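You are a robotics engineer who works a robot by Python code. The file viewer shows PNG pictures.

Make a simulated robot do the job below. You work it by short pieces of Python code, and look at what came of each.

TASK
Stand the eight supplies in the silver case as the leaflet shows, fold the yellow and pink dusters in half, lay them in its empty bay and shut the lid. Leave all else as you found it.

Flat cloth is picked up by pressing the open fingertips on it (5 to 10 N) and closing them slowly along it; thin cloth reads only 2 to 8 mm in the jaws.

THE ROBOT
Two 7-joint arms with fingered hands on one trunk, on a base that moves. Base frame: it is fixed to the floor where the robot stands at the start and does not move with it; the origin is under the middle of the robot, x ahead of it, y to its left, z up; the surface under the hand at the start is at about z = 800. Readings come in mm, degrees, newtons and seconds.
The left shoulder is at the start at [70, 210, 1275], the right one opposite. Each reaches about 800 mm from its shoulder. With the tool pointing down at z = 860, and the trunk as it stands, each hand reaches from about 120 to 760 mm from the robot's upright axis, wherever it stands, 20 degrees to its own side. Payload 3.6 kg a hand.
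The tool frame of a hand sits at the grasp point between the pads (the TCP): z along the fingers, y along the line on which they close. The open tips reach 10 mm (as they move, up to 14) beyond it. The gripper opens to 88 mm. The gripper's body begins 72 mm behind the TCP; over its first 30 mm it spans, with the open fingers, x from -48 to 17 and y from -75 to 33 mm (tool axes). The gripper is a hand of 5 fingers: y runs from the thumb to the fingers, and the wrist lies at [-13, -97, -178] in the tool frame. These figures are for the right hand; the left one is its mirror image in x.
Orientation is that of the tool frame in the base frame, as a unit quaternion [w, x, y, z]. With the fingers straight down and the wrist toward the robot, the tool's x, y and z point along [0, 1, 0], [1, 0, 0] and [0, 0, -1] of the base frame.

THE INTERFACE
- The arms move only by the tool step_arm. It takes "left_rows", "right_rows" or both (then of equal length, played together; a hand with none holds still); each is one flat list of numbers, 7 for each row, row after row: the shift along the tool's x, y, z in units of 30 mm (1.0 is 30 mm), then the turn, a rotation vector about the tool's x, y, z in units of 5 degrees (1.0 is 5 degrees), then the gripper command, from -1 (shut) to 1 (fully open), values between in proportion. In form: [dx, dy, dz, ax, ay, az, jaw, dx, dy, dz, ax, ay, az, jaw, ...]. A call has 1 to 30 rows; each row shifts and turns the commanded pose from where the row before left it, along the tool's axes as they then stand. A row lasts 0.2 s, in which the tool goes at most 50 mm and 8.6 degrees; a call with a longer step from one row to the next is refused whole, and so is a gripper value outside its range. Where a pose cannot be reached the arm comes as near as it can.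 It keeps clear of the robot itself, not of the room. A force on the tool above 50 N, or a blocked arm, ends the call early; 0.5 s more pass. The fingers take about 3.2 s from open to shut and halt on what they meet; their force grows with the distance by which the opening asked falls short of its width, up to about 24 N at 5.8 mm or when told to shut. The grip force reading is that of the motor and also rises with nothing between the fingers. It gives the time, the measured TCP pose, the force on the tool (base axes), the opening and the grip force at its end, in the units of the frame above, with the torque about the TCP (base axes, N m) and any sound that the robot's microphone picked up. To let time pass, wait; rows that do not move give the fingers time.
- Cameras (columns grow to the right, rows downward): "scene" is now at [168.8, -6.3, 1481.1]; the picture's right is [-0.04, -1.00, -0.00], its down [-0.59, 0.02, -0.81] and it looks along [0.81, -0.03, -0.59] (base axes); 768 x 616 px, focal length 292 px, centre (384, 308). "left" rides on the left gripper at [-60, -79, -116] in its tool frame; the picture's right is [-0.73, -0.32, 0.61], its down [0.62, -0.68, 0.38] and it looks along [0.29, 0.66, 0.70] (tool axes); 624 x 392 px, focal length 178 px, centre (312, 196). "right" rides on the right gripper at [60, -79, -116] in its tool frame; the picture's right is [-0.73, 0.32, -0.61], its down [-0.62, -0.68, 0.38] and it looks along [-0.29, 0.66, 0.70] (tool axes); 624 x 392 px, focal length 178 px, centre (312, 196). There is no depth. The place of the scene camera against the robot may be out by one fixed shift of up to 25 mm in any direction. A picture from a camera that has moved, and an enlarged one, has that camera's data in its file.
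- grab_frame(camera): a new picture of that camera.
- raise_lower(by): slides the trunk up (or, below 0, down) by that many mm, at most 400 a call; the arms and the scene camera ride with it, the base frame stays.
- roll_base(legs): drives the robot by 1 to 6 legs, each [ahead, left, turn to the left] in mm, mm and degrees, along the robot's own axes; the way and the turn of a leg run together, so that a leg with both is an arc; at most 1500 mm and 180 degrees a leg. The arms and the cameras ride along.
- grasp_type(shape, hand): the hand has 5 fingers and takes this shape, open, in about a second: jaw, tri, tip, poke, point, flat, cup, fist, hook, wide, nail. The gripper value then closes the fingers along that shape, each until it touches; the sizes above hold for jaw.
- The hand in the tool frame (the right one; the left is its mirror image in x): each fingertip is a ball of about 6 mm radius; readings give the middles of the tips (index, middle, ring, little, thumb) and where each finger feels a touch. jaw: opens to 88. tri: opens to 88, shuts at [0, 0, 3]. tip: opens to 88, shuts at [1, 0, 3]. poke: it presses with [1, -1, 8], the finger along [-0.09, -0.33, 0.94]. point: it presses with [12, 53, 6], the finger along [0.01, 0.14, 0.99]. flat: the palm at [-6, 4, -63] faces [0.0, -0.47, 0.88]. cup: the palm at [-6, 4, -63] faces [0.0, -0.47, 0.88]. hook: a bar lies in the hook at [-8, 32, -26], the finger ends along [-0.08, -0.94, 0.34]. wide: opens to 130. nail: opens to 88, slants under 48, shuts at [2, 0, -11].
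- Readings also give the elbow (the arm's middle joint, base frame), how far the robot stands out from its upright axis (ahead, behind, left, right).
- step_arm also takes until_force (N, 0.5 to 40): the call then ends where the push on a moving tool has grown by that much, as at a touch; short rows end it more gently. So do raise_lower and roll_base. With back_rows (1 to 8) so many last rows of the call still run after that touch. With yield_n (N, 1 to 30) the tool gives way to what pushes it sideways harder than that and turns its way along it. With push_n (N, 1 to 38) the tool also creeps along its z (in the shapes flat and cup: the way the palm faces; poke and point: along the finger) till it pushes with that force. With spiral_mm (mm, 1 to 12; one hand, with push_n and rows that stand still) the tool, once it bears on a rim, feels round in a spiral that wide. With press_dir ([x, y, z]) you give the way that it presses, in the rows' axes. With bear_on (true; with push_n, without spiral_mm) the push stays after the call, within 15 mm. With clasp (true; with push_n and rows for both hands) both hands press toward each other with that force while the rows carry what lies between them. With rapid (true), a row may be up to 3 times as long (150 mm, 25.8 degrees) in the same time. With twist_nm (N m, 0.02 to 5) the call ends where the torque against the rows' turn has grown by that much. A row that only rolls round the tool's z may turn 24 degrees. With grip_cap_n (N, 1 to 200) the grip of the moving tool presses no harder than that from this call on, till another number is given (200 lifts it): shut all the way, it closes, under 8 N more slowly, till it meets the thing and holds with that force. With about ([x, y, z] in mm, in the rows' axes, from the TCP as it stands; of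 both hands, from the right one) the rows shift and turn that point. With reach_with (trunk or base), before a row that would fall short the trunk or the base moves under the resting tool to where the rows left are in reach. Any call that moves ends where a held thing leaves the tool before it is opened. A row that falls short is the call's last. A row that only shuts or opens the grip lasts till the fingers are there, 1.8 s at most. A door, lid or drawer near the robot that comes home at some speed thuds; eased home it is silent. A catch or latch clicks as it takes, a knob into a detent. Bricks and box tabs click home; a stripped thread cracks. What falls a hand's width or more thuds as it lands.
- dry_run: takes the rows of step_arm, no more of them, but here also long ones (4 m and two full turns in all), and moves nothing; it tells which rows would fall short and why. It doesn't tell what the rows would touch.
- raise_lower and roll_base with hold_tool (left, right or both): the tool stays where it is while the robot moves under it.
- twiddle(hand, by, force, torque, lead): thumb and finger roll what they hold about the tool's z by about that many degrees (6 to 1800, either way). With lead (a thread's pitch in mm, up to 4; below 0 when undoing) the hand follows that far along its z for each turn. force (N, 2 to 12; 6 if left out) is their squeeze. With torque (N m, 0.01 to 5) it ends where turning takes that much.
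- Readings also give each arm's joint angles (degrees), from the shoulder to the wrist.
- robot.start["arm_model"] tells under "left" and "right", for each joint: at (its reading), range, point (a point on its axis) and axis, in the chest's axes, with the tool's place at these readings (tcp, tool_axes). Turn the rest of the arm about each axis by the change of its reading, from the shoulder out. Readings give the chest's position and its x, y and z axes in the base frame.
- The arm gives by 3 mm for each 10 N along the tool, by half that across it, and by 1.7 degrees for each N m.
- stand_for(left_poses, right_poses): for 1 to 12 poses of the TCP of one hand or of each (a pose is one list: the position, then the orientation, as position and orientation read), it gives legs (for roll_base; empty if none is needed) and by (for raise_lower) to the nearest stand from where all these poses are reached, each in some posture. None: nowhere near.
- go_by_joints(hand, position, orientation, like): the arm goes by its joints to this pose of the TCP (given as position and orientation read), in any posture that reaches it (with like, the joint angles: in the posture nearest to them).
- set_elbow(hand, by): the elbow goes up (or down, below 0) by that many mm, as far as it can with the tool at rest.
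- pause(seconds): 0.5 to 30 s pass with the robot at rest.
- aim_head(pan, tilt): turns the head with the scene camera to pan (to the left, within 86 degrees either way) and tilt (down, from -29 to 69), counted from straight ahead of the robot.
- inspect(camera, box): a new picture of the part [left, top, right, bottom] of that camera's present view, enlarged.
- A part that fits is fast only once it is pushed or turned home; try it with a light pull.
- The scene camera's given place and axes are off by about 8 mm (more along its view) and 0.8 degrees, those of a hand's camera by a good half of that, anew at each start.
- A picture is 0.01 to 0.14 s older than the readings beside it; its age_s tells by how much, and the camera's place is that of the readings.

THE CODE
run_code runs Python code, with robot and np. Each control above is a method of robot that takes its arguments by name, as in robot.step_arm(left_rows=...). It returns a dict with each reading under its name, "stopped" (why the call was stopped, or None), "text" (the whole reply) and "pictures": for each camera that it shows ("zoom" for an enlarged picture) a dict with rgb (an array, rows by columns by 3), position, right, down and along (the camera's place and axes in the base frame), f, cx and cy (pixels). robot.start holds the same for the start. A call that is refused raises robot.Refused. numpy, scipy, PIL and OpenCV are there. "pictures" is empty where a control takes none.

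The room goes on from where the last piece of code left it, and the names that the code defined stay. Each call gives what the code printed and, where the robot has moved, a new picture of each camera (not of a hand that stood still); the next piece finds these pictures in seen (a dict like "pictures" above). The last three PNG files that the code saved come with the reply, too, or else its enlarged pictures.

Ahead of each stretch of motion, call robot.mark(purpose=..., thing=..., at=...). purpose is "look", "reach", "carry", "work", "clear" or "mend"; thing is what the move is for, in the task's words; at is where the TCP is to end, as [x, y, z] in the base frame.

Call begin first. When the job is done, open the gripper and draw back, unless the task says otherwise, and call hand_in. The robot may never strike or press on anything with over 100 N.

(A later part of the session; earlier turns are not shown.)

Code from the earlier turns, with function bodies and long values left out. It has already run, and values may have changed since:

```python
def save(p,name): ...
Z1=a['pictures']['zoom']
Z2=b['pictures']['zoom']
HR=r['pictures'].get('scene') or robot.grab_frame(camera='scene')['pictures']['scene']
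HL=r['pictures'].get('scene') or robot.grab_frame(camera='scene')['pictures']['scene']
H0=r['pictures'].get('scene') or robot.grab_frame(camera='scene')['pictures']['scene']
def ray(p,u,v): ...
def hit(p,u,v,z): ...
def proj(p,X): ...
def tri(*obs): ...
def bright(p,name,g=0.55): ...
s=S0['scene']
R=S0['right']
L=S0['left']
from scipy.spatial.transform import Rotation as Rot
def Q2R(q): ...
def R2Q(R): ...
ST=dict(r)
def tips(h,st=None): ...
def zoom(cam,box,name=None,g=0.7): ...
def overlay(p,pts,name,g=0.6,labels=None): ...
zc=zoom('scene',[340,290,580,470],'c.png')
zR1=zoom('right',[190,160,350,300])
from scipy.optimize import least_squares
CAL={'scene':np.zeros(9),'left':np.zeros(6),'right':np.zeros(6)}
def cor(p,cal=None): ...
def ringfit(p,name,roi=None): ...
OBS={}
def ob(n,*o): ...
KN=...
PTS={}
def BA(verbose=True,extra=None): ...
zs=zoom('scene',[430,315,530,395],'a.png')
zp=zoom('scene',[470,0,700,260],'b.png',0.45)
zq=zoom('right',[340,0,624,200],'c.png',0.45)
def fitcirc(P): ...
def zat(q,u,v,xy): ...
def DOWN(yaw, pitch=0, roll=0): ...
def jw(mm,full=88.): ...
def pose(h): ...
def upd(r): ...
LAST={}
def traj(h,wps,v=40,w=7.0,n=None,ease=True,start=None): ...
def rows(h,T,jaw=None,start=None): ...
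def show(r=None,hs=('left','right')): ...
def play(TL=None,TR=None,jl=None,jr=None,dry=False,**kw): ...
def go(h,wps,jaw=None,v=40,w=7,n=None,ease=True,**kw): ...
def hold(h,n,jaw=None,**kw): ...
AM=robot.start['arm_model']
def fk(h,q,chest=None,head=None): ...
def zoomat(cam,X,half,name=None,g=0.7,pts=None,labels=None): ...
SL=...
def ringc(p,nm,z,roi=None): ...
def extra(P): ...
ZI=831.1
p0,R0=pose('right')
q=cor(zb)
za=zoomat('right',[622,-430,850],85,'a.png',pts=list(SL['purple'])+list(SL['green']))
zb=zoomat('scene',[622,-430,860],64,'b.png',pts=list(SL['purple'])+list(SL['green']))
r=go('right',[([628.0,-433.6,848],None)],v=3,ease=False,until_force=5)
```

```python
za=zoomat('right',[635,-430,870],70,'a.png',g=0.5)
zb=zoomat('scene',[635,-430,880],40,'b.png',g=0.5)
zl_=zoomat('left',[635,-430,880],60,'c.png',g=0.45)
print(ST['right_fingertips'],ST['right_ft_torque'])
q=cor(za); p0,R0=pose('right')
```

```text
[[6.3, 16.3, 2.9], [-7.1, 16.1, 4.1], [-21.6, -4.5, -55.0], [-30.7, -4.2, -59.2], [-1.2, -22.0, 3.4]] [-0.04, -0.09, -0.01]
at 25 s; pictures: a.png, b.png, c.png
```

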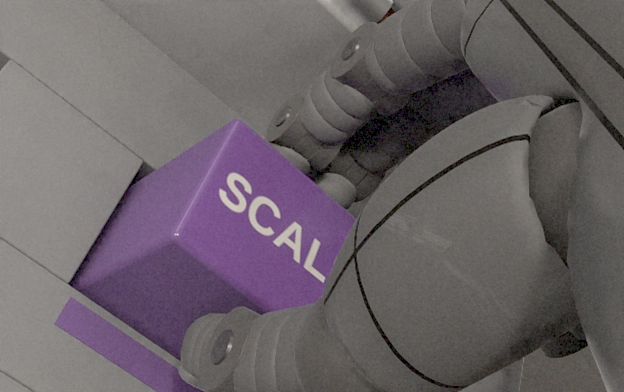

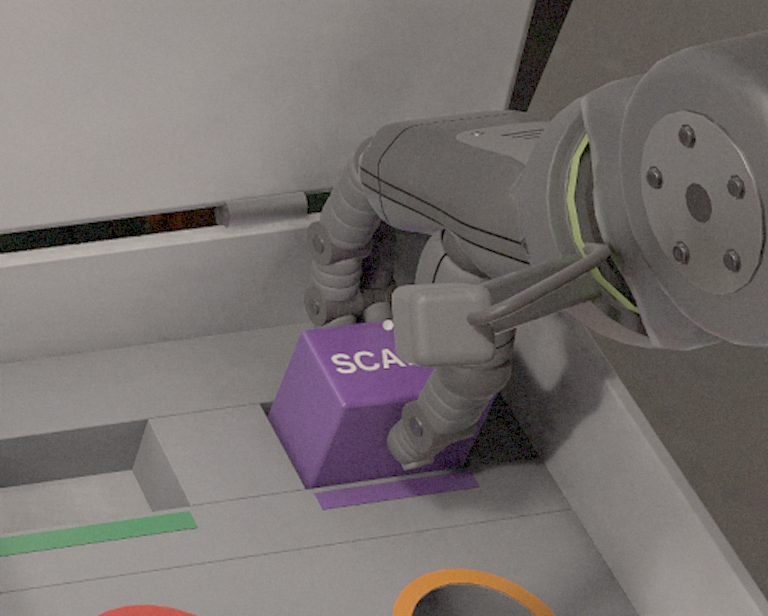

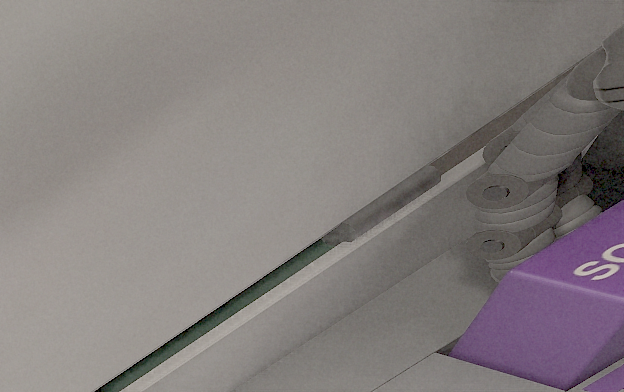

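```python
robot.mark(purpose='clear',thing='purple box (supply)',at=[560,-450,1010])
r=go('right',[([622,-434.0,856.5],None)],jaw=jw(38),n=4,ease=False); show(r,['right']); print(ST['right_fingertips'])
r=go('right',[([622,-434,885],None),([600,-440,950],None),([520,-450,1010],DOWN(0))],jaw=[jw(38)]*3+[jw(55)]*7,n=10); show(r,['right'])
zb=zoomat('scene',[622,-400,860],64,'b.png',pts=list(SL['purple'])+list(SL['green']))
```

```text
right [ 621.3 -432.7  857.1] yaw -1.7 z [ 0. -0. -1.] F [-4.6, -0.1, 1.2] w 38.7 g 0.0 el [254.0, -426.0, 1156.0] q [55.2, 49.8, -75.4, 53.4, 73.6, -29.9, 8.7]
  > right_touch: [-, [-6.4, 48.7, -20.8], -, -, -]
  > right joints allow a turn about the tool's z of: [0.0, 0.0]
[[7.2, 24.5, 2.7], [-7.3, 25.4, 2.0], [-21.2, -6.1, -48.1], [-31.5, -6.7, -52.7], [0.1, -25.9, 3.0]]
right [ 522.2 -451.4 1010.2] yaw 0.0 z [-0.01  0.01 -1.  ] F [-0.5, -0.3, 0.4] w 55.8 g 0.1 el [139.0, -509.0, 1245.0] q [59.1, 81.0, -70.3, 96.3, 71.6, -44.5, 21.2]
  > right joints allow a turn about the tool's z of: [60.0, -70.0]
at 30 s; pictures: scene, right, b.png
```

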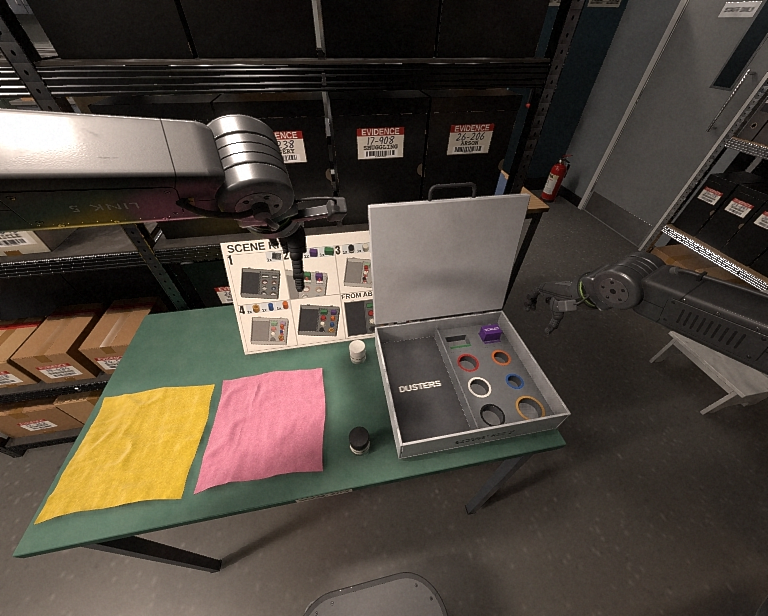

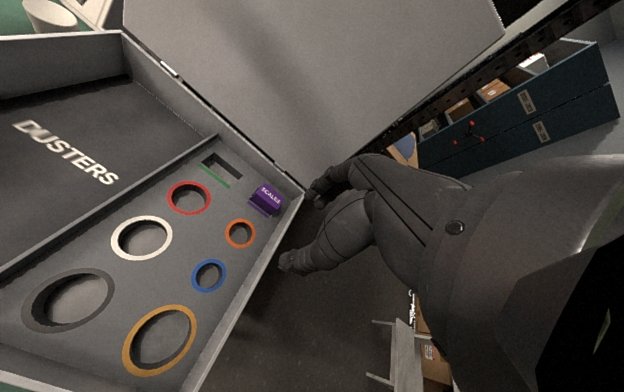

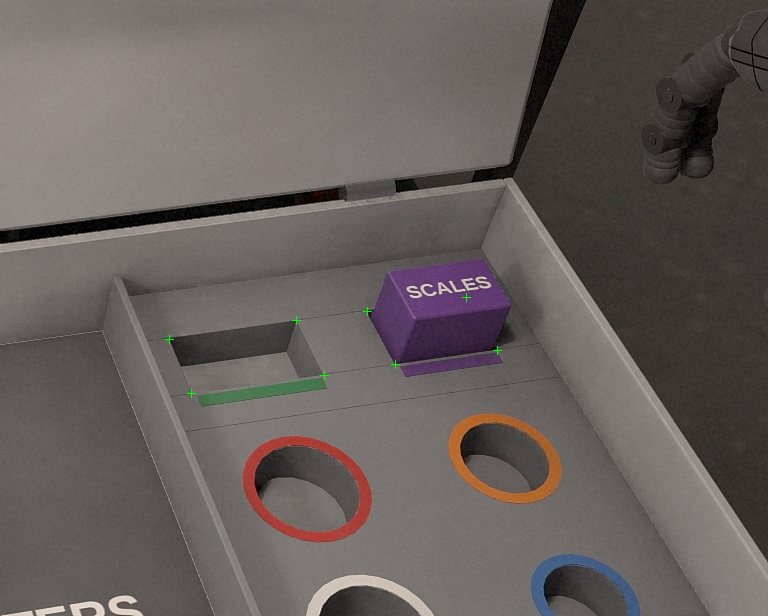

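```python
h=cor(H0)
print('leaf bottom',hit(h,245,354,800),hit(h,352,340,800),'top',tri((h,221,243),(cor(s),282,287),(cor(R),160,-10)), zat(h,221,243,[760,262]))
print(tri((cor(s),420,287),(cor(R),246,55)))
LIM={h:np.array(AM[h]['range']) for h in AM}
def ik(h,p,Rm,q0,chest=None,head=None,elbow=None,we=0.02):
    def f(q):
        t,Rt,pts=fk(h,q,chest,head)
        r=list(t-np.array(p))+list(np.degrees(Rot.from_matrix(Rm@Rt.T).as_rotvec())*3)+list(0.003*(q-np.array(q0)))
        if elbow is not None: r+=list(we*(pts[3]-elbow))
        return r
    sol=least_squares(f,np.clip(q0,LIM[h][:,0]+2.1,LIM[h][:,1]-2.1),bounds=(LIM[h][:,0]+2,LIM[h][:,1]-2))
    t,Rt,pts=fk(h,sol.x,chest,head)
    return sol.x.round(0),round(float(np.linalg.norm(t-p)),1),pts[3].round(0),pts[5].round(0)
WL=[([610,-20,1020],DOWN(-8)),([645.8,-64.2,900],DOWN(-12)),([645.8,-64.2,840],None)]
go('left',WL,dry=True)
print(robot.stand_for(left_poses=[[645.8,-64.2,840]+R2Q(DOWN(-12))])['text'])
zh=zoom('scene',[200,210,400,370],'a.png')
```

```text
leaf bottom [721.62 243.32 800.  ] [714.17 -54.87 800.  ] top (array([ 844.8,  229.9, 1031.6]), [41.0, 38.5, 79.5]) [ 782.41  203.94 1113.46]
(array([ 679.5, -109.5, 1129.4]), [37.3, 37.3])
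12 every row is in reach
left fingertips at the last pose, as now bent (base frame): [[692.0, -78.0, 839.0], [695.0, -65.0, 838.0], [698.0, -51.0, 841.0], [699.0, -38.0, 857.0], [596.0, -53.0, 840.0]]
legs: [[75.0, -75.0, 0.0]]
by: -100.0
at 30 s; pictures: scene, a.png
```

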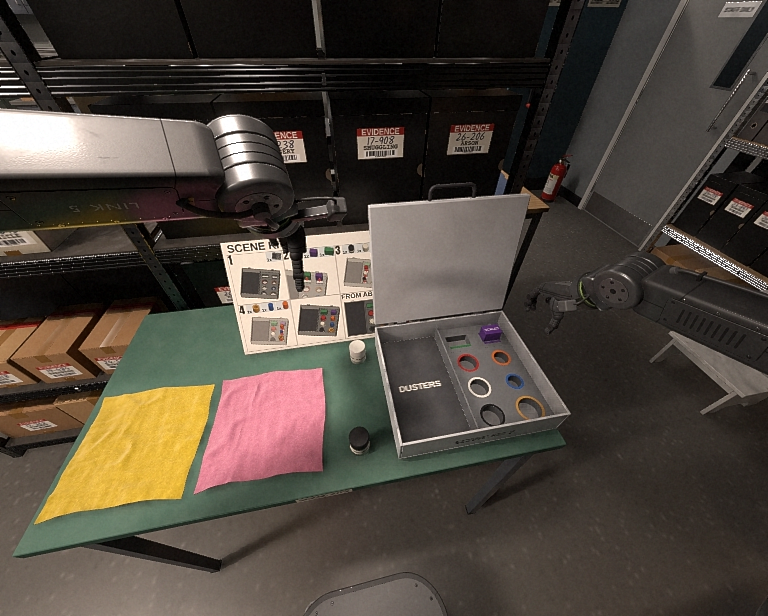

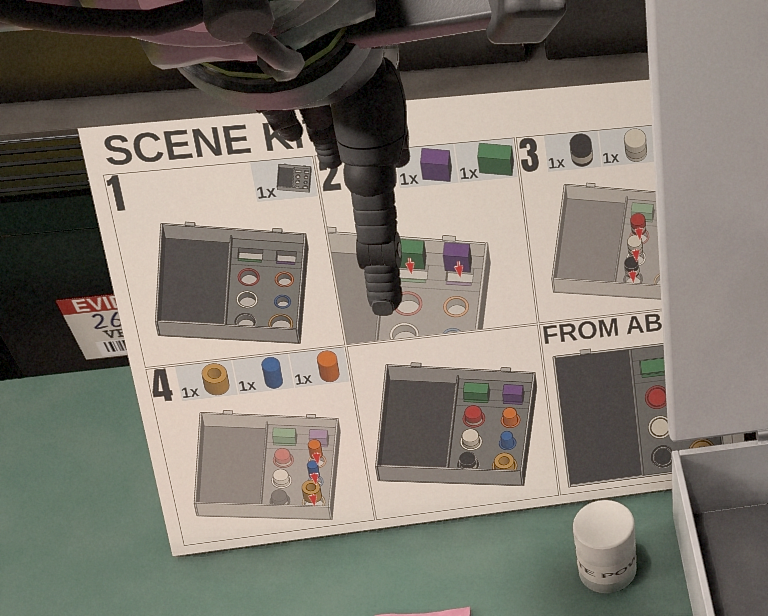

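```python
robot.mark(purpose='reach',thing='white powder jar (supply)',at=[645.8,-64.2,840])
r=upd(robot.grasp_type(shape='tri',hand='left'))
r=go('left',[([610,-20,1020],DOWN(-8)),([645.8,-64.2,895],DOWN(-12))],jaw=jw(62)); show(r,['left']); print(ST['left_fingertips'],ST['chest position'])
def circ(c,r,z,n=12): return [[c[0]+r*np.cos(a),c[1]+r*np.sin(a),z] for a in np.linspace(0,2*np.pi,n,endpoint=False)]
za=zoomat('left',[645,-64,860],85,'a.png',g=0.5,pts=circ(PTS['whiteTop'],20.5,PTS['whiteTop'][2])+list(tips('left')))
```

```text
left [644.9 -63.7 895.8] yaw -12.0 z [ 0.  0. -1.] F [0.0, -0.5, -0.3] w 60.7 g 0.0 el [363.0, 163.0, 1193.0] q [76.3, -3.9, -111.5, 46.5, -121.9, 41.6, -117.8]
  > left joints allow a turn about the tool's z of: [20.0, -30.0]
[[-7.1, 36.9, 2.6], [7.2, 36.8, 2.7], [22.0, -6.5, -46.4], [30.6, -7.2, -51.1], [0.5, -37.6, 1.8]] [3.8, -2.5, 1275.6]
at 34 s; pictures: scene, left, a.png
```

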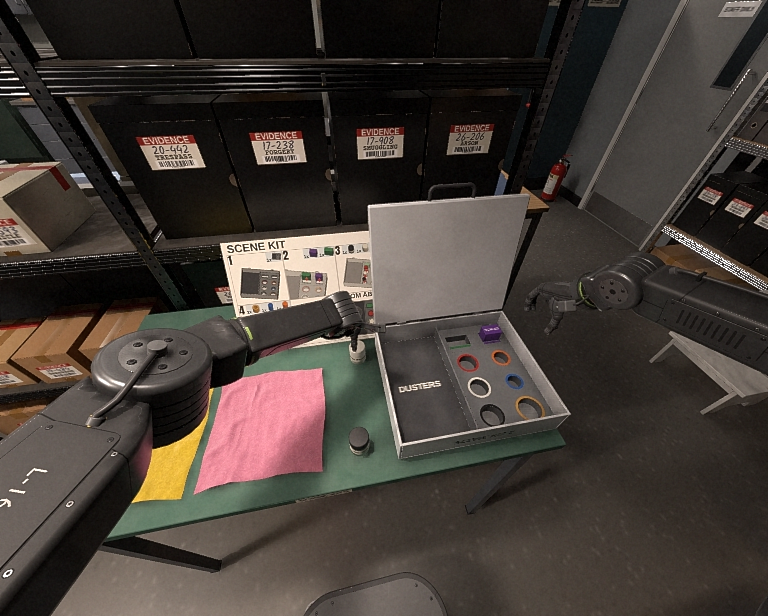

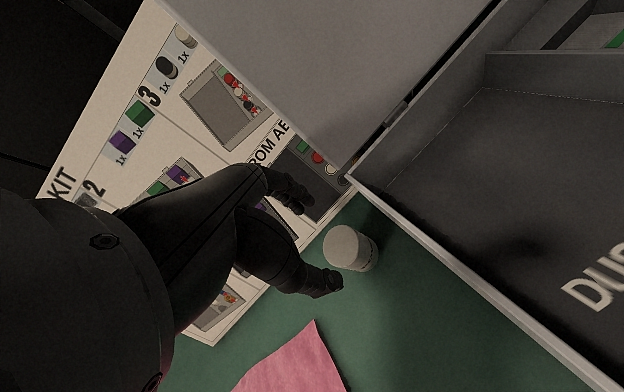

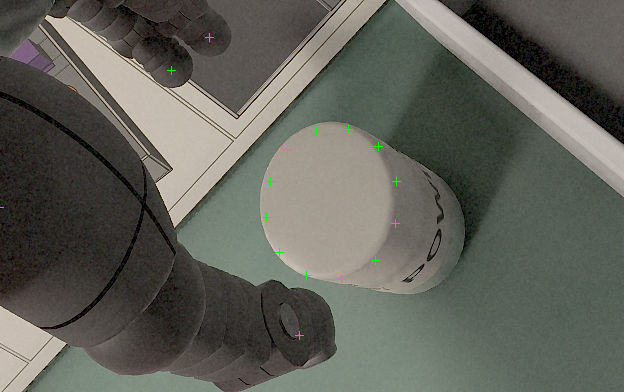

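```python
ob('whiteTop',(za,327,200)); tl=tips('left'); KN+=[(za,208,35,tl[0],1.5),(za,170,65,tl[1],1.5)]
ob('cBL',(LAST['left'],344,177))
for k in ['b1_tfl','b1_tnl','b1_bnl','b1_bnr']: OBS.pop(k)
BA(verbose=False,extra=extra); print(CAL,PTS['whiteTop'],PTS['blackTop'],PTS['r_white'])
c=PTS['whiteTop']
r=go('left',[([c[0],c[1],841],DOWN(-12))],v=25,until_force=8); show(r,['left'])
r=hold('left',1,jaw=-1,grip_cap_n=10); r=hold('left',2); show(r,['left']); print(ST['left_fingertips'])
za=zoomat('left',[645,-64,840],85,'a.png',g=0.5,pts=circ(PTS['whiteTop'],20.5,PTS['whiteTop'][2])+list(tips('left')))
```

```text
{'scene': array([ 0.71, -0.18, -0.71,  2.97,  2.51, -0.41,  9.23, -8.64,  0.84]), 'left': array([ 0.03,  0.04, -0.2 , -0.29, -5.6 ,  2.01]), 'right': array([-0.12,  0.27, -0.29,  2.85,  2.46, -2.38])} [645.67 -63.98 850.42] [413.98 -37.14 852.28] [ 482.07 -339.41  831.3 ]
left [646.5 -63.7 840.6] yaw -12.0 z [-0.  0. -1.] F [0.2, -0.1, 0.4] w 60.7 g 0.2 el [335.0, 124.0, 1143.0] q [64.4, -10.9, -99.3, 26.7, -128.3, 36.4, -130.9]
  > left joints allow a turn about the tool's z of: [10.0, -10.0]
left [646.1 -63.6 841. ] yaw -12.0 z [-0.01 -0.   -1.  ] F [0.1, -0.2, 0.3] w 34.1 g 10.2 el [336.0, 127.0, 1143.0] q [64.5, -10.4, -99.2, 27.7, -128.3, 36.5, -130.5]
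  > left_mean force: [0.02, -0.39, 0.41]
  > left_touch: [[-5.6, 19.4, 3.0], [6.2, 18.3, 2.6], -, -, [0.0, -21.4, 3.5]]
  > right_mean force: [-0.72, 0.26, 0.46]
  > left joints allow a turn about the tool's z of: [10.0, -10.0]
[[-7.9, 21.9, 2.4], [7.9, 21.9, 3.6], [20.7, -5.6, -53.8], [31.4, -5.8, -57.6], [0.0, -25.3, 3.4]]
at 39 s; pictures: scene, left, a.png
```

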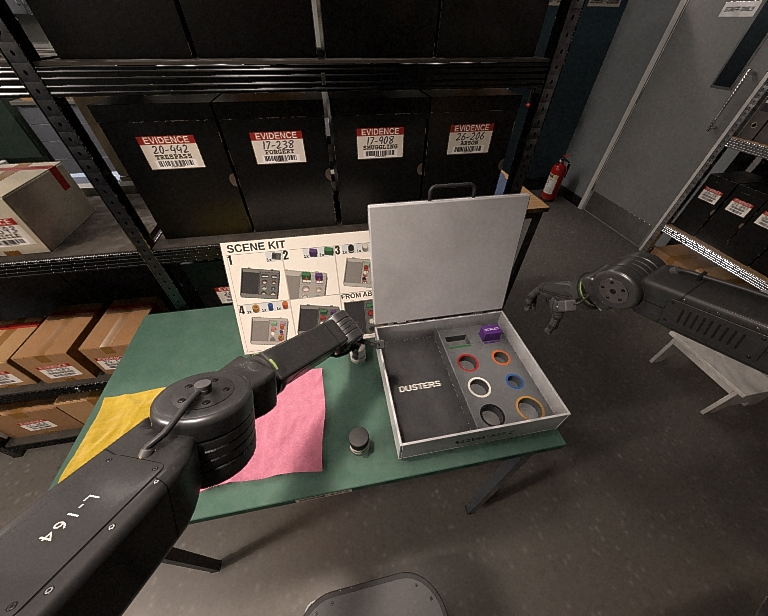

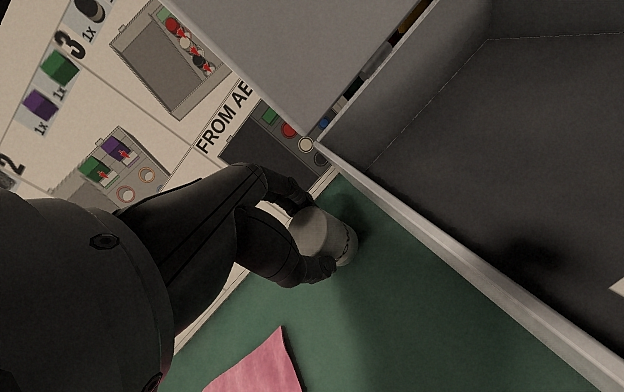

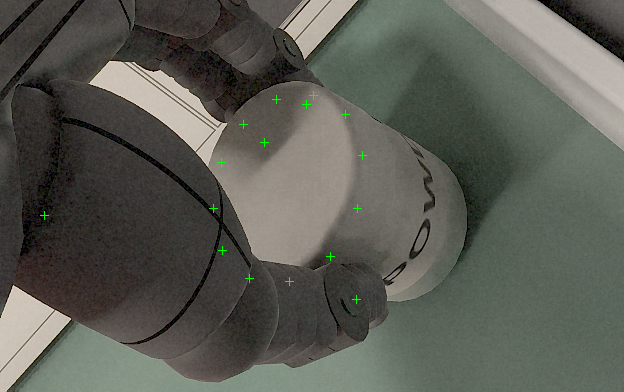

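```python
zb=zoom('scene',[280,530,480,616],'a.png',0.6)
h=cor(H0);rr=cor(R)
for z in (100,150,200,250,300):
    print(z,[hit(h,u,v,z)[:2].round(0).tolist() for u,v in [(306,612),(335,585),(400,573),(430,581),(446,612)]],[hit(rr,u,v,z)[:2].round(0).tolist() for u,v in [(10,241),(60,250),(110,272),(123,295),(100,335),(60,390)]])
def simlegs(legs,st,n=10):
    x,y,th=st; out=[]
    for a,l,t in legs:
        for i in range(n*10):
            tm=np.radians(th+t/(n*20)); x+=(a*np.cos(tm)-l*np.sin(tm))/(n*10); y+=(a*np.sin(tm)+l*np.cos(tm))/(n*10); th+=t/(n*10)
            if i%10==9: out.append((x,y,th))
    return np.array(out)
def legto(st,en):
    d=Rot.from_euler('z',-st[2],degrees=True).apply([en[0]-st[0],en[1]-st[1],0])[:2]; t=np.radians(en[2]-st[2])
    V=np.eye(2) if abs(t)<1e-4 else np.array([[np.sin(t),-(1-np.cos(t))],[1-np.cos(t),np.sin(t)]])/t
    a,l=np.linalg.solve(V,d); return [float(a),float(l),float(np.degrees(t))]
def inrobot(P,st): return Rot.from_euler('z',-st[2],degrees=True).apply([P[0]-st[0],P[1]-st[1],0])[:2]
st=ST['robot x, y, heading']; LG=[legto(st,(0,-540,0)),legto((0,-540,0),(480,-820,85))]; print(LG)
for k in simlegs(LG,st)[8:]: print(k.round(0),inrobot((362,-443),k).round(0),inrobot((738,-490),k).round(0),inrobot((940,-600),k).round(0))
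```

```text
100 [[200.0, 206.0], [245.0, 110.0], [231.0, -113.0], [191.0, -209.0], [110.0, -237.0]] [[195.0, 233.0], [233.0, 108.0], [238.0, -85.0], [187.0, -192.0], [52.0, -236.0], [-102.0, -263.0]]
150 [[198.0, 198.0], [242.0, 104.0], [228.0, -110.0], [190.0, -202.0], [112.0, -230.0]] [[197.0, 212.0], [234.0, 91.0], [238.0, -93.0], [189.0, -196.0], [59.0, -238.0], [-88.0, -264.0]]
200 [[197.0, 189.0], [239.0, 99.0], [226.0, -107.0], [189.0, -196.0], [114.0, -222.0]] [[199.0, 191.0], [234.0, 75.0], [239.0, -101.0], [191.0, -200.0], [67.0, -240.0], [-74.0, -265.0]]
250 [[196.0, 180.0], [236.0, 94.0], [223.0, -105.0], [188.0, -190.0], [116.0, -215.0]] [[201.0, 170.0], [234.0, 59.0], [239.0, -110.0], [194.0, -204.0], [75.0, -243.0], [-60.0, -266.0]]
300 [[194.0, 171.0], [233.0, 88.0], [221.0, -102.0], [187.0, -183.0], [118.0, -207.0]] [[202.0, 149.0], [234.0, 43.0], [239.0, -118.0], [196.0, -208.0], [82.0, -245.0], [-47.0, -268.0]]
[[-1.329720576125852, -538.9014339977135, 0.1], [180.86311958539676, -582.7055927409311, 85.0]]
[   0. -486.   -0.] [362.  43.] [738.  -4.] [ 940. -114.]
[  -0. -540.    0.] [362.  97.] [738.  50.] [940. -60.]
[  22. -597.    8.] [359. 102.] [724.  -0.] [ 907. -139.]
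[  53. -650.   17.] [356. 107.] [702. -48.] [ 863. -212.]
[  91. -697.   26.] [354. 113.] [673. -92.] [ 808. -278.]
[ 135. -739.   34.] [353. 118.] [ 639. -131.] [ 745. -335.]
[ 186. -773.   43.] [353. 124.] [ 599. -164.] [ 673. -382.]
[ 240. -800.   51.] [354. 130.] [ 554. -192.] [ 596. -418.]
[ 298. -818.   60.] [356. 136.] [ 506. -212.] [ 514. -442.]
[ 359. -828.   68.] [358. 141.] [ 455. -225.] [ 429. -454.]
[ 420. -828.   76.] [361. 146.] [ 403. -231.] [ 344. -453.]
[ 480. -820.   85.] [365. 150.] [ 351. -228.] [ 259. -439.]
at 39 s; pictures: a.png
```

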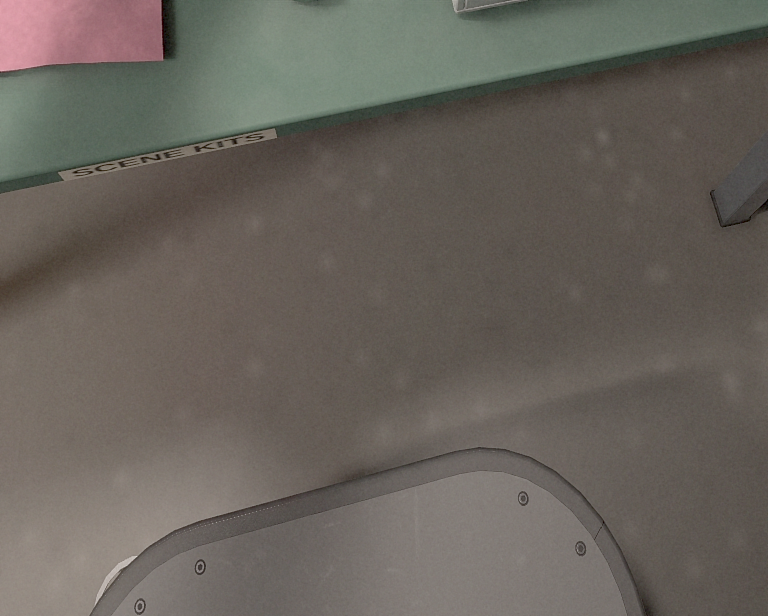

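```python
r=upd(robot.grab_frame(camera='left')); print(r['text'][:200]); show(None)
TL=traj('left',[([640,-60,900],None),([560,10,965],None),([400,150,980],DOWN(-10))])
TR=traj('right',[([385,-360,985],DOWN(8)),([255,-260,905],DOWN(15))])
play(TL,TR,dry=True)
```

```text
taken
left [646.1 -63.6 841. ] yaw -12.0 z [-0.01 -0.   -1.  ] F [0.1, -0.2, 0.3] w 34.1 g 10.2 el [336.0, 127.0, 1143.0] q [64.5, -10.4, -99.2, 27.7, -128.3, 36.5, -130.5]
right [ 522.3 -451.4 1010.1] yaw 0.0 z [-0.01  0.01 -1.  ] F [-0.7, 0.4, 0.8] w 55.8 g 0.1 el [139.0, -509.0, 1245.0] q [59.1, 81.1, -70.3, 96.5, 71.5, -44.6, 21.4]
13 right hand would fall short: row 9, 10 (row 9: joint 4 at its end (1 is at the shoulder); short by 36.0 mm and 1.0 degrees; the last pose is in reach with the trunk moved by 50.0 mm; with reach_with the robot looks for a place from which the rows are in reach)
left fingertips at the last pose, as now bent (base frame): [[420.0, 138.0, 976.0], [422.0, 153.0, 976.0], [396.0, 171.0, 1033.0], [398.0, 181.0, 1037.0], [373.0, 154.0, 976.0]]
right fingertips at the last pose, as now bent (base frame): [[285.0, -244.0, 901.0], [290.0, -258.0, 900.0], [254.0, -282.0, 951.0], [256.0, -290.0, 956.0], [222.0, -269.0, 901.0]]
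at 39 s; pictures: scene
```

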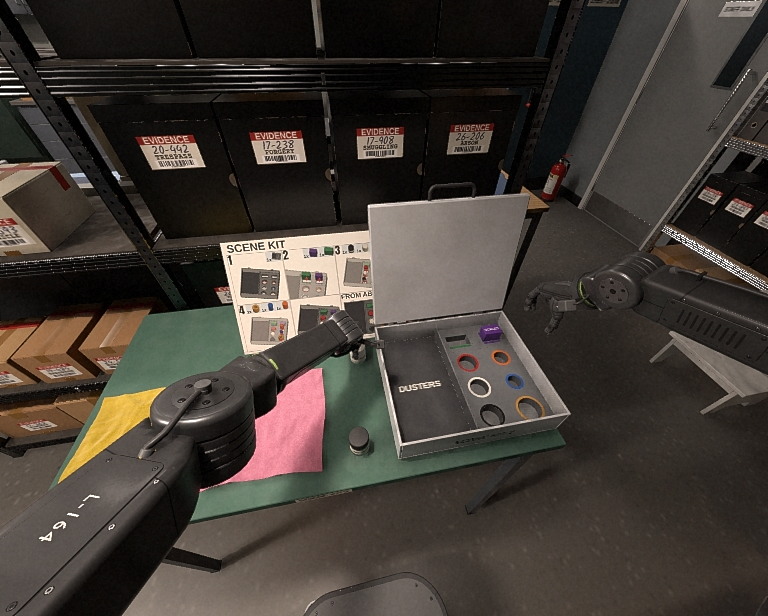

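```python
TR=traj('right',[([400,-380,965],DOWN(8)),([275,-300,885],DOWN(15))])
r=play(TL,TR,dry=True)
if 'every row' in r['text']:
    robot.mark(purpose='carry',thing='white powder jar (supply)',at=[400,150,980])
    r=play(TL,TR); show(r)
```

```text
13 every row is in reach
left fingertips at the last pose, as now bent (base frame): [[420.0, 138.0, 976.0], [422.0, 153.0, 976.0], [396.0, 171.0, 1033.0], [398.0, 181.0, 1037.0], [373.0, 154.0, 976.0]]
right fingertips at the last pose, as now bent (base frame): [[305.0, -284.0, 881.0], [310.0, -298.0, 880.0], [275.0, -321.0, 931.0], [276.0, -330.0, 936.0], [242.0, -308.0, 881.0]]
left [398.6 149.9 978.9] yaw -10.2 z [ 0. -0. -1.] F [-0.1, -0.2, -0.6] w 33.7 g 10.3 el [244.0, 459.0, 1221.0] q [74.8, 59.2, -102.5, 139.3, -152.3, 71.6, -97.3]
right [ 275.  -300.1  884.2] yaw 15.0 z [ 0.   -0.01 -1.  ] F [0.2, 0.5, 1.1] w 55.8 g 0.0 el [72.0, -518.0, 1263.0] q [40.1, 93.4, -101.8, 137.5, -13.4, -36.0, 86.7]
  > left_touch: [[-6.1, 18.9, 3.3], [4.8, 16.9, 3.4], -, -, [-0.9, -22.0, 2.7]]
  > left joints allow a turn about the tool's z of: [50.0, -10.0]
  > right joints allow a turn about the tool's z of: [40.0, -20.0]
at 43 s; pictures: scene, right, left
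```

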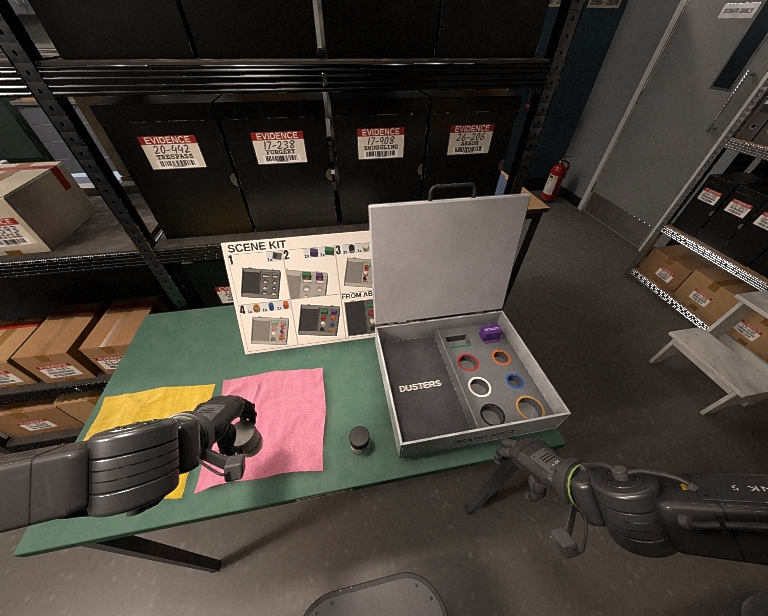

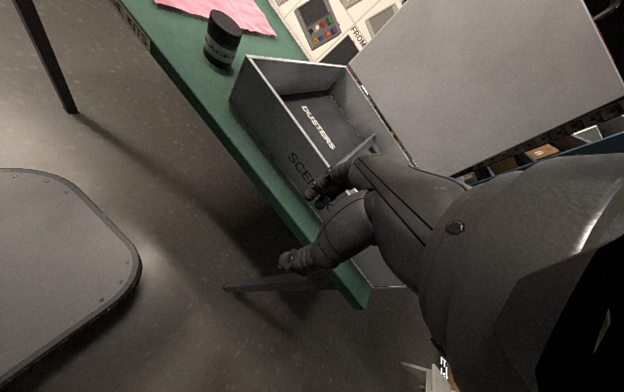

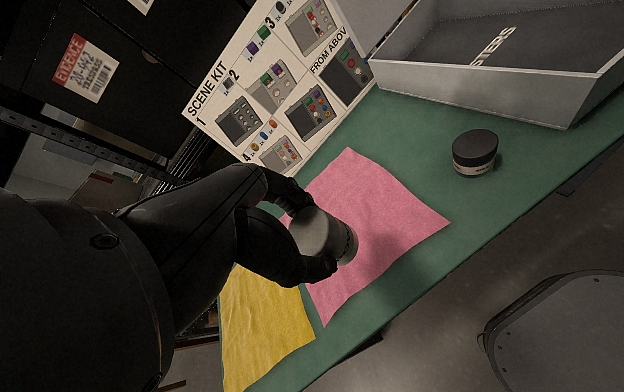

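```python
st=ST['robot x, y, heading']; LG=[legto(st,(-5,-545,0)),legto((-5,-545,0),(475,-840,85))]; print(LG)
robot.mark(purpose='reach',thing='green box (supply behind the lid)',at=[798,-592,884])
r=upd(robot.roll_base(legs=LG)); show(r); print(ST['robot x, y, heading'],ST['chest position'])
```

```text
[[-6.325355983756569, -543.9057960516042, 0.1], [169.73664560393297, -594.8480083838286, 85.0]]
left [ 370.2 -416.8  978.4] yaw 75.2 z [ 0. -0. -1.] F [1.2, 0.0, -0.7] w 33.4 g 9.7 el [50.0, -547.0, 1221.0] q [74.8, 59.2, -102.5, 139.2, -152.3, 71.5, -97.3]
right [ 808.1 -576.6  884.3] yaw 100.4 z [ 0.  0. -1.] F [-0.1, 0.1, 0.9] w 55.8 g 0.1 el [1010.0, -797.0, 1263.0] q [40.1, 93.4, -101.7, 137.5, -13.1, -35.9, 86.5]
  > left_touch: [[-5.7, 19.9, 4.2], [4.7, 18.6, 2.8], -, -, [-0.8, -22.3, 2.6]]
  > cut short: leg 2
[489.4, -826.9, 85.5] [487.6, -824.4, 1274.5]
at 50 s; pictures: scene, right, left
```

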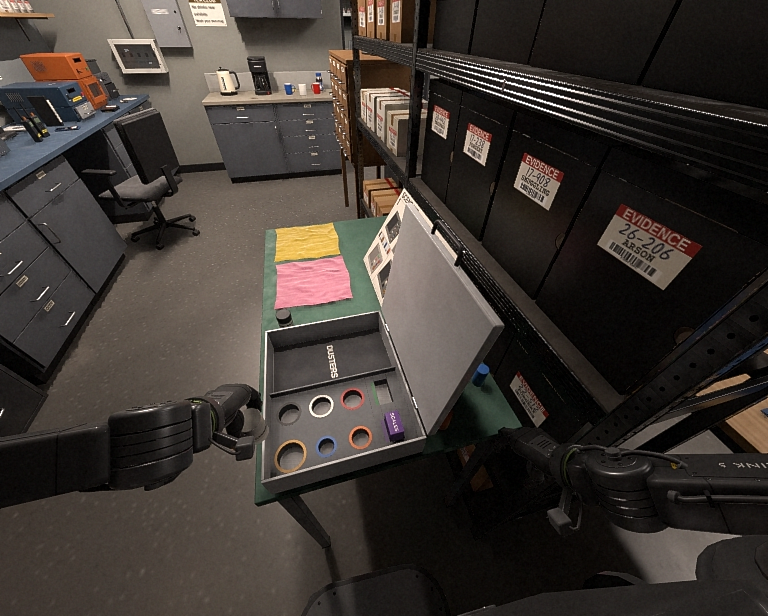

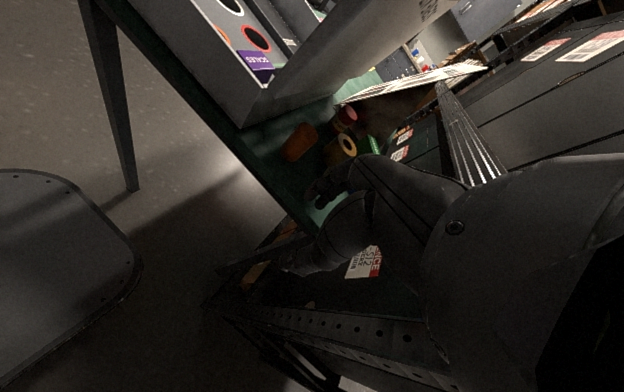

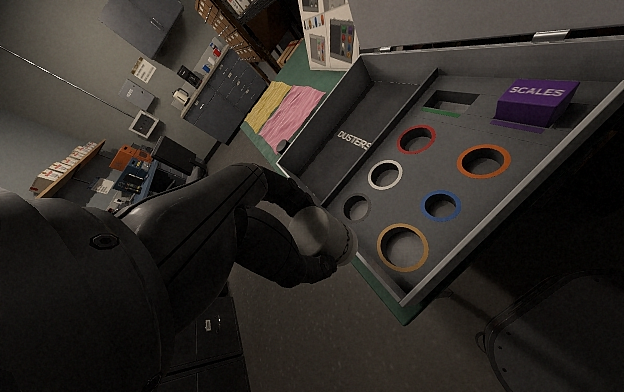

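```python
print(r['text'])
B1=dict(LAST)
K=['cBL','cFL','cFR','cBR','r_red','r_orange','r_blue','r_white','sp_fl','sp_nl','sg_fr','sg_nr','blackTop','pinkFR','lidTL']
zB=zoom('scene',[250,300,510,510]); overlay(cor(zB),[PTS[k] for k in K],'a.png')
zBr=zoom('right',[230,70,420,190],'b.png',0.4)
zBs=zoom('scene',[420,340,540,440],'c.png',0.45)
```

```text
time_s: 50.2
left_position: [370.2, -416.8, 978.4]
left_orientation: [0.001, 0.129, 0.992, 0.0]
left_contact_force: [1.2, 0.0, -0.7]
left_ft_torque: [0.01, 0.15, 0.08]
left_width: 33.4
left_finger_force: 9.7
left_shape: tri
left_fingertips: [[-7.7, 23.3, 3.6], [7.9, 21.9, 3.6], [20.8, -3.2, -54.8], [31.2, -3.6, -58.9], [0.2, -25.7, 3.1]]
left_touch: [[-5.7, 19.9, 4.2], [4.7, 18.6, 2.8], -, -, [-0.8, -22.3, 2.6]]
left_joint angles: [74.8, 59.2, -102.5, 139.2, -152.3, 71.5, -97.3]
left_elbow: [50.0, -547.0, 1221.0]
right_position: [808.1, -576.6, 884.3]
right_orientation: [0.002, -0.091, 0.996, 0.0]
right_contact_force: [-0.1, 0.1, 0.9]
right_ft_torque: [-0.04, -0.01, 0.01]
right_width: 55.8
right_finger_force: 0.1
right_shape: tri
right_fingertips: [[7.4, 33.3, 3.3], [-7.0, 33.8, 4.2], [-21.3, -6.0, -46.6], [-29.7, -6.7, -51.8], [-0.7, -33.4, 3.1]]
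right_joint angles: [40.1, 93.4, -101.7, 137.5, -13.1, -35.9, 86.5]
right_elbow: [1010.0, -797.0, 1263.0]
trunk travel left (down, up): [-810.0, 130.0]
robot x, y, heading: [489.4, -826.9, 85.5]
stands out: [450.0, 270.0, 520.0, 580.0]
chest position: [487.6, -824.4, 1274.5]
chest axes: [[0.0811, 0.9967, -0.0017], [-0.9967, 0.0811, -0.0004], [-0.0003, 0.0018, 1.0]]
head pan, tilt: [-12.0, 45.0]
cut short: leg 2
at 50 s; pictures: a.png, b.png, c.png
```

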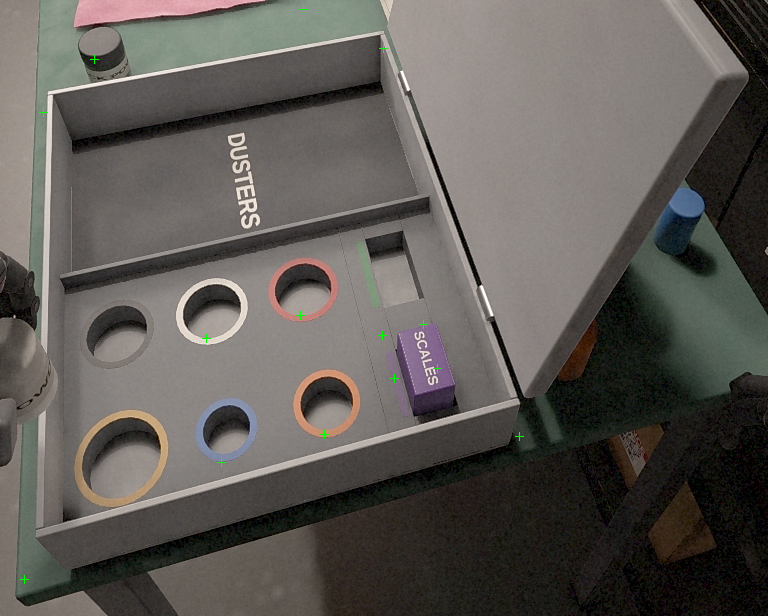

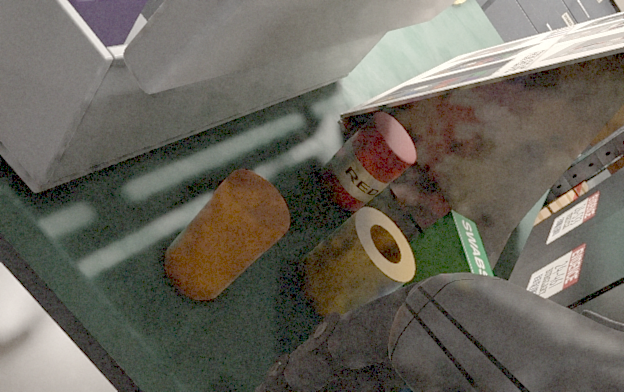

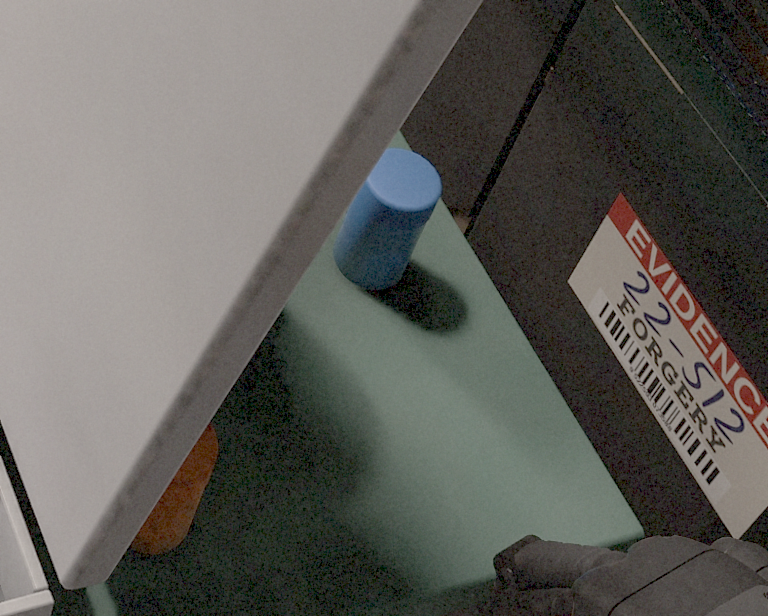

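```python
zBl=zoom('left',[320,30,624,320],'a.png',0.55)
zB2=zoom('scene',[262,380,390,482],'b.png',0.7)
zB3=zoom('scene',[330,360,440,460],'c.png',0.7)
```

```text
at 50 s; pictures: a.png, b.png, c.png
```

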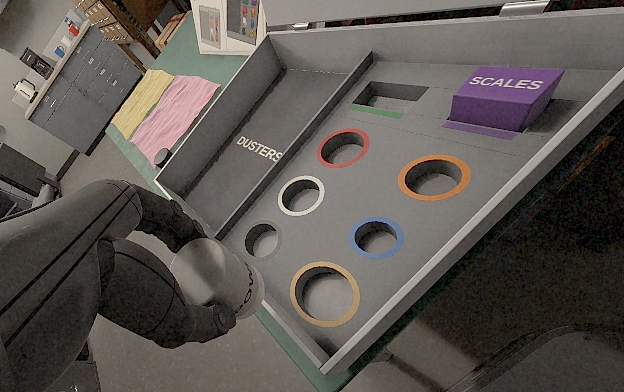

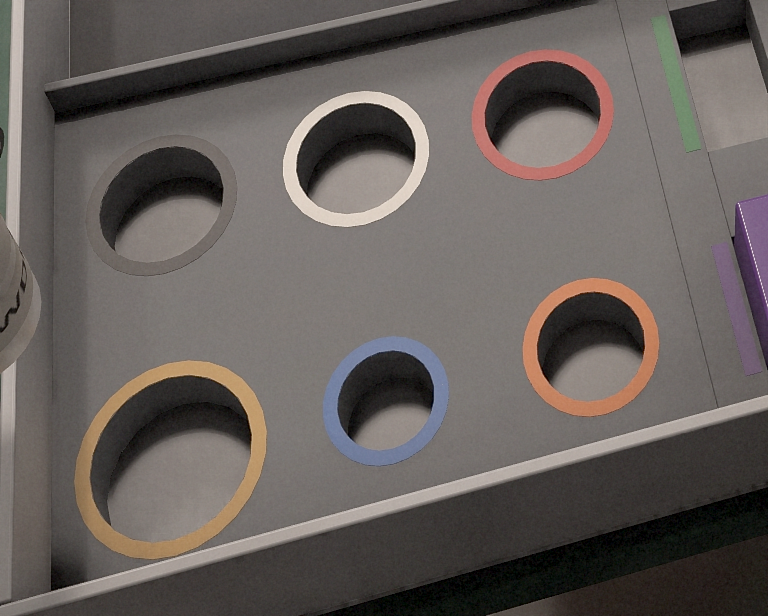

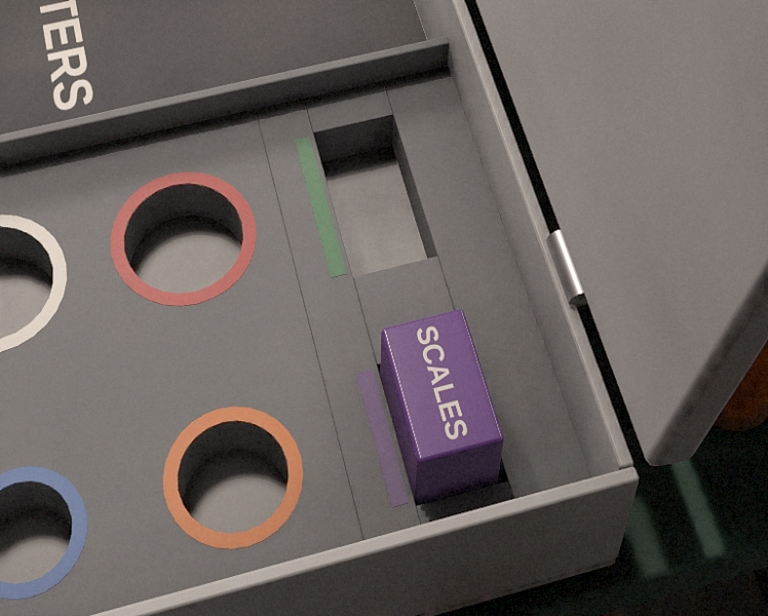

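```python
STN={'A':np.zeros(3),'B':np.zeros(3)}; CUR=['B']
for n in OBS:
    for p,u,v in OBS[n]: p.setdefault('stn','A')
for k in KN: k[0].setdefault('stn','A')
for p in [s,R,L,H0,zs,zc,Z1,Z2,zp,zq,HR,HL]: p.setdefault('stn','A')
PIV=np.array([520,-300,0.])
def cor(p,cal=None,stn=None):
    cal=cal or CAL; stn=STN if stn is None else stn
    c=cal[p['cam']]
    M=np.array([p['right'],p['down'],p['along']],float).T
    U,_,Vt=np.linalg.svd(M); M=U@Vt
    pos=np.array(p['position'],float)+M@c[3:6]
    if p['cam']=='scene': pos=pos+Rot.from_euler('z',p['head'],degrees=True).apply(c[6:9])
    M=M@Rot.from_rotvec(np.radians(c[:3])).as_matrix()
    t=stn.get(p.setdefault('stn',CUR[0]))
    if t is not None and t.any():
        Rz=Rot.from_euler('z',t[2],degrees=True).as_matrix(); pos=Rz@(pos-PIV)+PIV+[t[0],t[1],0]; M=Rz@M
    q=dict(p); q.update(position=pos,right=M[:,0],down=M[:,1],along=M[:,2]); return q
def BA(verbose=True,extra=None,only=None):
    names=[n for n in OBS if len(OBS[n])>=2]; old=[k for k in STN if k!=CUR[0]]; o=21+3*len(old)
    x0=np.concatenate([CAL['scene'],CAL['left'],CAL['right']]+[STN[k] for k in old]+[PTS[n] if n in PTS else tri(*[(cor(p),u,v) for p,u,v in OBS[n]])[0] for n in names])
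    def unpack(x): return {'scene':x[:9],'left':x[9:15],'right':x[15:21]},{k:x[21+3*i:24+3*i] for i,k in enumerate(old)},{n:x[o+3*i:o+3+3*i] for i,n in enumerate(names)}
    memo={}
    def f(x,det=False):
        cal,stn,P=unpack(x); r=[]; D={}
        key=x[:o].tobytes()
        if memo.get('k')!=key: memo['k']=key; memo['c']={}
        cache=memo['c']
        def cc(p,raw=False):
            if (id(p),raw) not in cache: cache[id(p),raw]=cor(p,cal,{} if raw else stn)
            return cache[id(p),raw]
        for n in names:
            for p,u,v in OBS[n]:
                q=cc(p); z=abs((P[n]-q['position'])@q['along'])
                e=(proj(q,P[n])-[u,v])*z/q['f']; sg=np.hypot(0.6,1.0*z/q['f'])
                r+=list(e/sg)
                if det: D.setdefault(n,[]).append(round(float(np.linalg.norm(e)),1))
        for p,u,v,X,sg in KN:
            q=cc(p,True); z=(X-q['position'])@q['along']; e=(proj(q,X)-[u,v])*z/q['f']; r+=list(e/sg)
            if det: D.setdefault('KN',[]).append(round(float(np.linalg.norm(e)),1))
        r+=list(cal['scene']/np.array([.5,.5,.5,4,4,7,12,12,12]))+list(cal['left']/np.array([.3,.3,.3,2.5,2.5,4]))+list(cal['right']/np.array([.3,.3,.3,2.5,2.5,4]))
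        for k in old: r+=list(stn[k]/np.array([50,50,5]))
        if extra: r+=list(extra(P))
        return D if det else np.array(r)
    sol=least_squares(f,x0,loss='soft_l1',f_scale=2,max_nfev=25,x_scale='jac')
    cal,stn,P=unpack(sol.x); CAL.update(cal); STN.update(stn); PTS.update(P); D=f(sol.x,True)
    if verbose:
        for k in CAL: print(k,CAL[k])
        print(STN)
        for n in (only or names): print(n,P[n].round(1),D[n])
        print(D['KN'])
def bbc(p,u,v,r,z):
    # true image of a circle's centre from the centre of its outline's bounding box
    q=cor(p); X=hit(q,u,v,z)
    for i in range(4):
        U=np.array([proj(q,x) for x in circ(X,r,z,60)]); m=(U.min(0)+U.max(0))/2; c=proj(q,X)+([u,v]-m); X=hit(q,*c,z)
    return (p,float(c[0]),float(c[1]))
RR_={'red':27.4,'white':27.4,'black':27.4,'orange':24.1,'blue':21.3,'yellow':31.4}
for p,D in [(zB2,dict(black=(162.5,205),white=(356,159),red=(542.5,114.5),yellow=(171,459),blue=(386,401),orange=(591.5,347.5))),(zBl,dict(white=(301,196),red=(343.5,148),orange=(434.5,178),blue=(377.5,238),yellow=(325,294),black=(264,240.5)))]:
    for k,(u,v) in D.items(): ob('r_'+k,bbc(p,u,v,RR_[k],ZI))
ob('r_black',bbc(zR1,198,210,27.4,ZI)); ob('r_yellow',bbc(zR1,275,262.5,31.4,ZI))
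ob('sg_fr',(zB3,439,257),(zBl,428,87)); ob('sg_nr',(zB3,354,277),(zBl,405,113))
ob('sg_fl',(zB3,392,115),(zs,115,175),(zBl,371,81)); ob('sg_nl',(zB3,313,132),(zs,144,245),(zBl,353,103))
ob('cBL',(zB,384,33)); ob('cFL',(zB,48,92)); ob('cFR',(zB,36,533)); ob('cBR',(zB3,637,468),(zBr,112,59))
ob('blackTop',(zB,100,42)); 
ob('lidTR',(zp,254,461),(zq,163,273))
def extra(P):
    r=[]
    for g,sg in [(['cBL','cFL','cFR','cBR'],0.7),(['pFarL','pFarR','pNearR','pNearL'],0.7),(['r_red','r_orange','r_blue','r_white','r_black','r_yellow','sp_fl','sp_nl','sg_fr','sg_nr','sg_fl','sg_nl'],0.4)]:
        z=np.array([P[n][2] for n in g]); r+=list((z-z.mean())/sg)
    return r
STN['A']=np.array([4,25,0.])
for k in PTS: PTS[k]=PTS[k]+[4,25,0]
BA(extra=extra)
```

```text
scene [ 0.67 -0.34 -0.92  6.34  2.83  2.96  5.71 -5.82  3.48]
left [ -0.84  -0.32  -1.1   -3.39 -11.23   2.25]
right [-0.28  0.2  -0.31  2.91  2.84  1.64]
{'A': array([ 4.04, 21.93,  0.12]), 'B': array([0., 0., 0.])}
cBL [689.6 -97.3 871.5] [3.1, 3.3, 8.2, 0.7, 1.8, 5.5, 1.5]
cFL [376.8 -94.3 873.1] [0.5, 1.7, 2.8, 1.0, 1.7]
cFR [ 369.8 -460.8  873.1] [1.0, 1.2, 1.5, 1.0]
cBR [ 680.5 -464.1  873.2] [0.9, 0.5, 1.2, 3.8, 12.8]
pFarL [535.2  -5.6 844.7] [1.4, 1.1, 0.9, 0.9, 1.8]
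pFarR [543.1 -51.9 845.4] [2.2, 1.2, 6.9, 1.8, 2.6]
pNearR [514.4 -55.9 844.8] [1.9, 1.1, 3.4, 3.1]
pNearL [505.9 -10.7 844.7] [2.7, 1.6, 0.6, 1.7, 1.5]
whiteTop [657.3 -40.5 839.6] [2.2, 1.3, 1.6, 0.2, 3.2]
blackTop [418.5 -16.3 847.2] [0.6, 1.6, 1.2, 2.5, 2.4]
pinkFR [641.5  57.9 789.2] [0.4, 0.4, 1.7]
pinkNR [382.   66.8 798.3] [0.2, 2.3, 5.4]
r_red [ 560.9 -320.   826. ] [0.3, 1.0, 0.6, 0.1, 1.0, 4.4]
r_orange [ 559.8 -413.3  825.9] [0.2, 0.8, 1.4, 0.6, 1.0, 7.8]
r_blue [ 487.2 -412.5  826. ] [0.5, 0.8, 1.5, 1.2, 10.0]
r_white [ 487.9 -319.4  826.1] [0.4, 1.1, 0.4, 1.3, 7.0]
lidTL [ 770.8  -99.  1180.6] [3.2, 5.9, 3.2]
sp_fl [ 651.9 -389.3  825.8] [0.7, 0.6, 0.4]
sp_nl [ 618.4 -388.1  826. ] [0.3, 0.6, 0.2]
sg_fr [ 652.6 -353.5  825.8] [0.5, 0.0, 0.2, 0.6, 1.7]
sg_nr [ 619.1 -352.9  825.9] [0.6, 0.5, 0.3, 0.9, 2.7]
r_black [ 416.  -317.8  826. ] [0.8, 10.6, 1.3]
r_yellow [ 414.6 -411.1  826. ] [1.1, 12.3, 1.7]
sg_fl [ 652.9 -289.4  825.9] [0.5, 0.2, 1.6]
sg_nl [ 620.  -288.7  825.9] [0.8, 0.2, 3.2]
lidTR [ 751.  -473.2 1180.9] [0.1, 0.1]
[3.6, 2.8, 1.2, 1.1, 0.5, 1.4, 2.2, 1.1, 1.0, 1.4, 2.8, 5.4, 5.7]
at 50 s; pictures: none, as the robot has not moved
```

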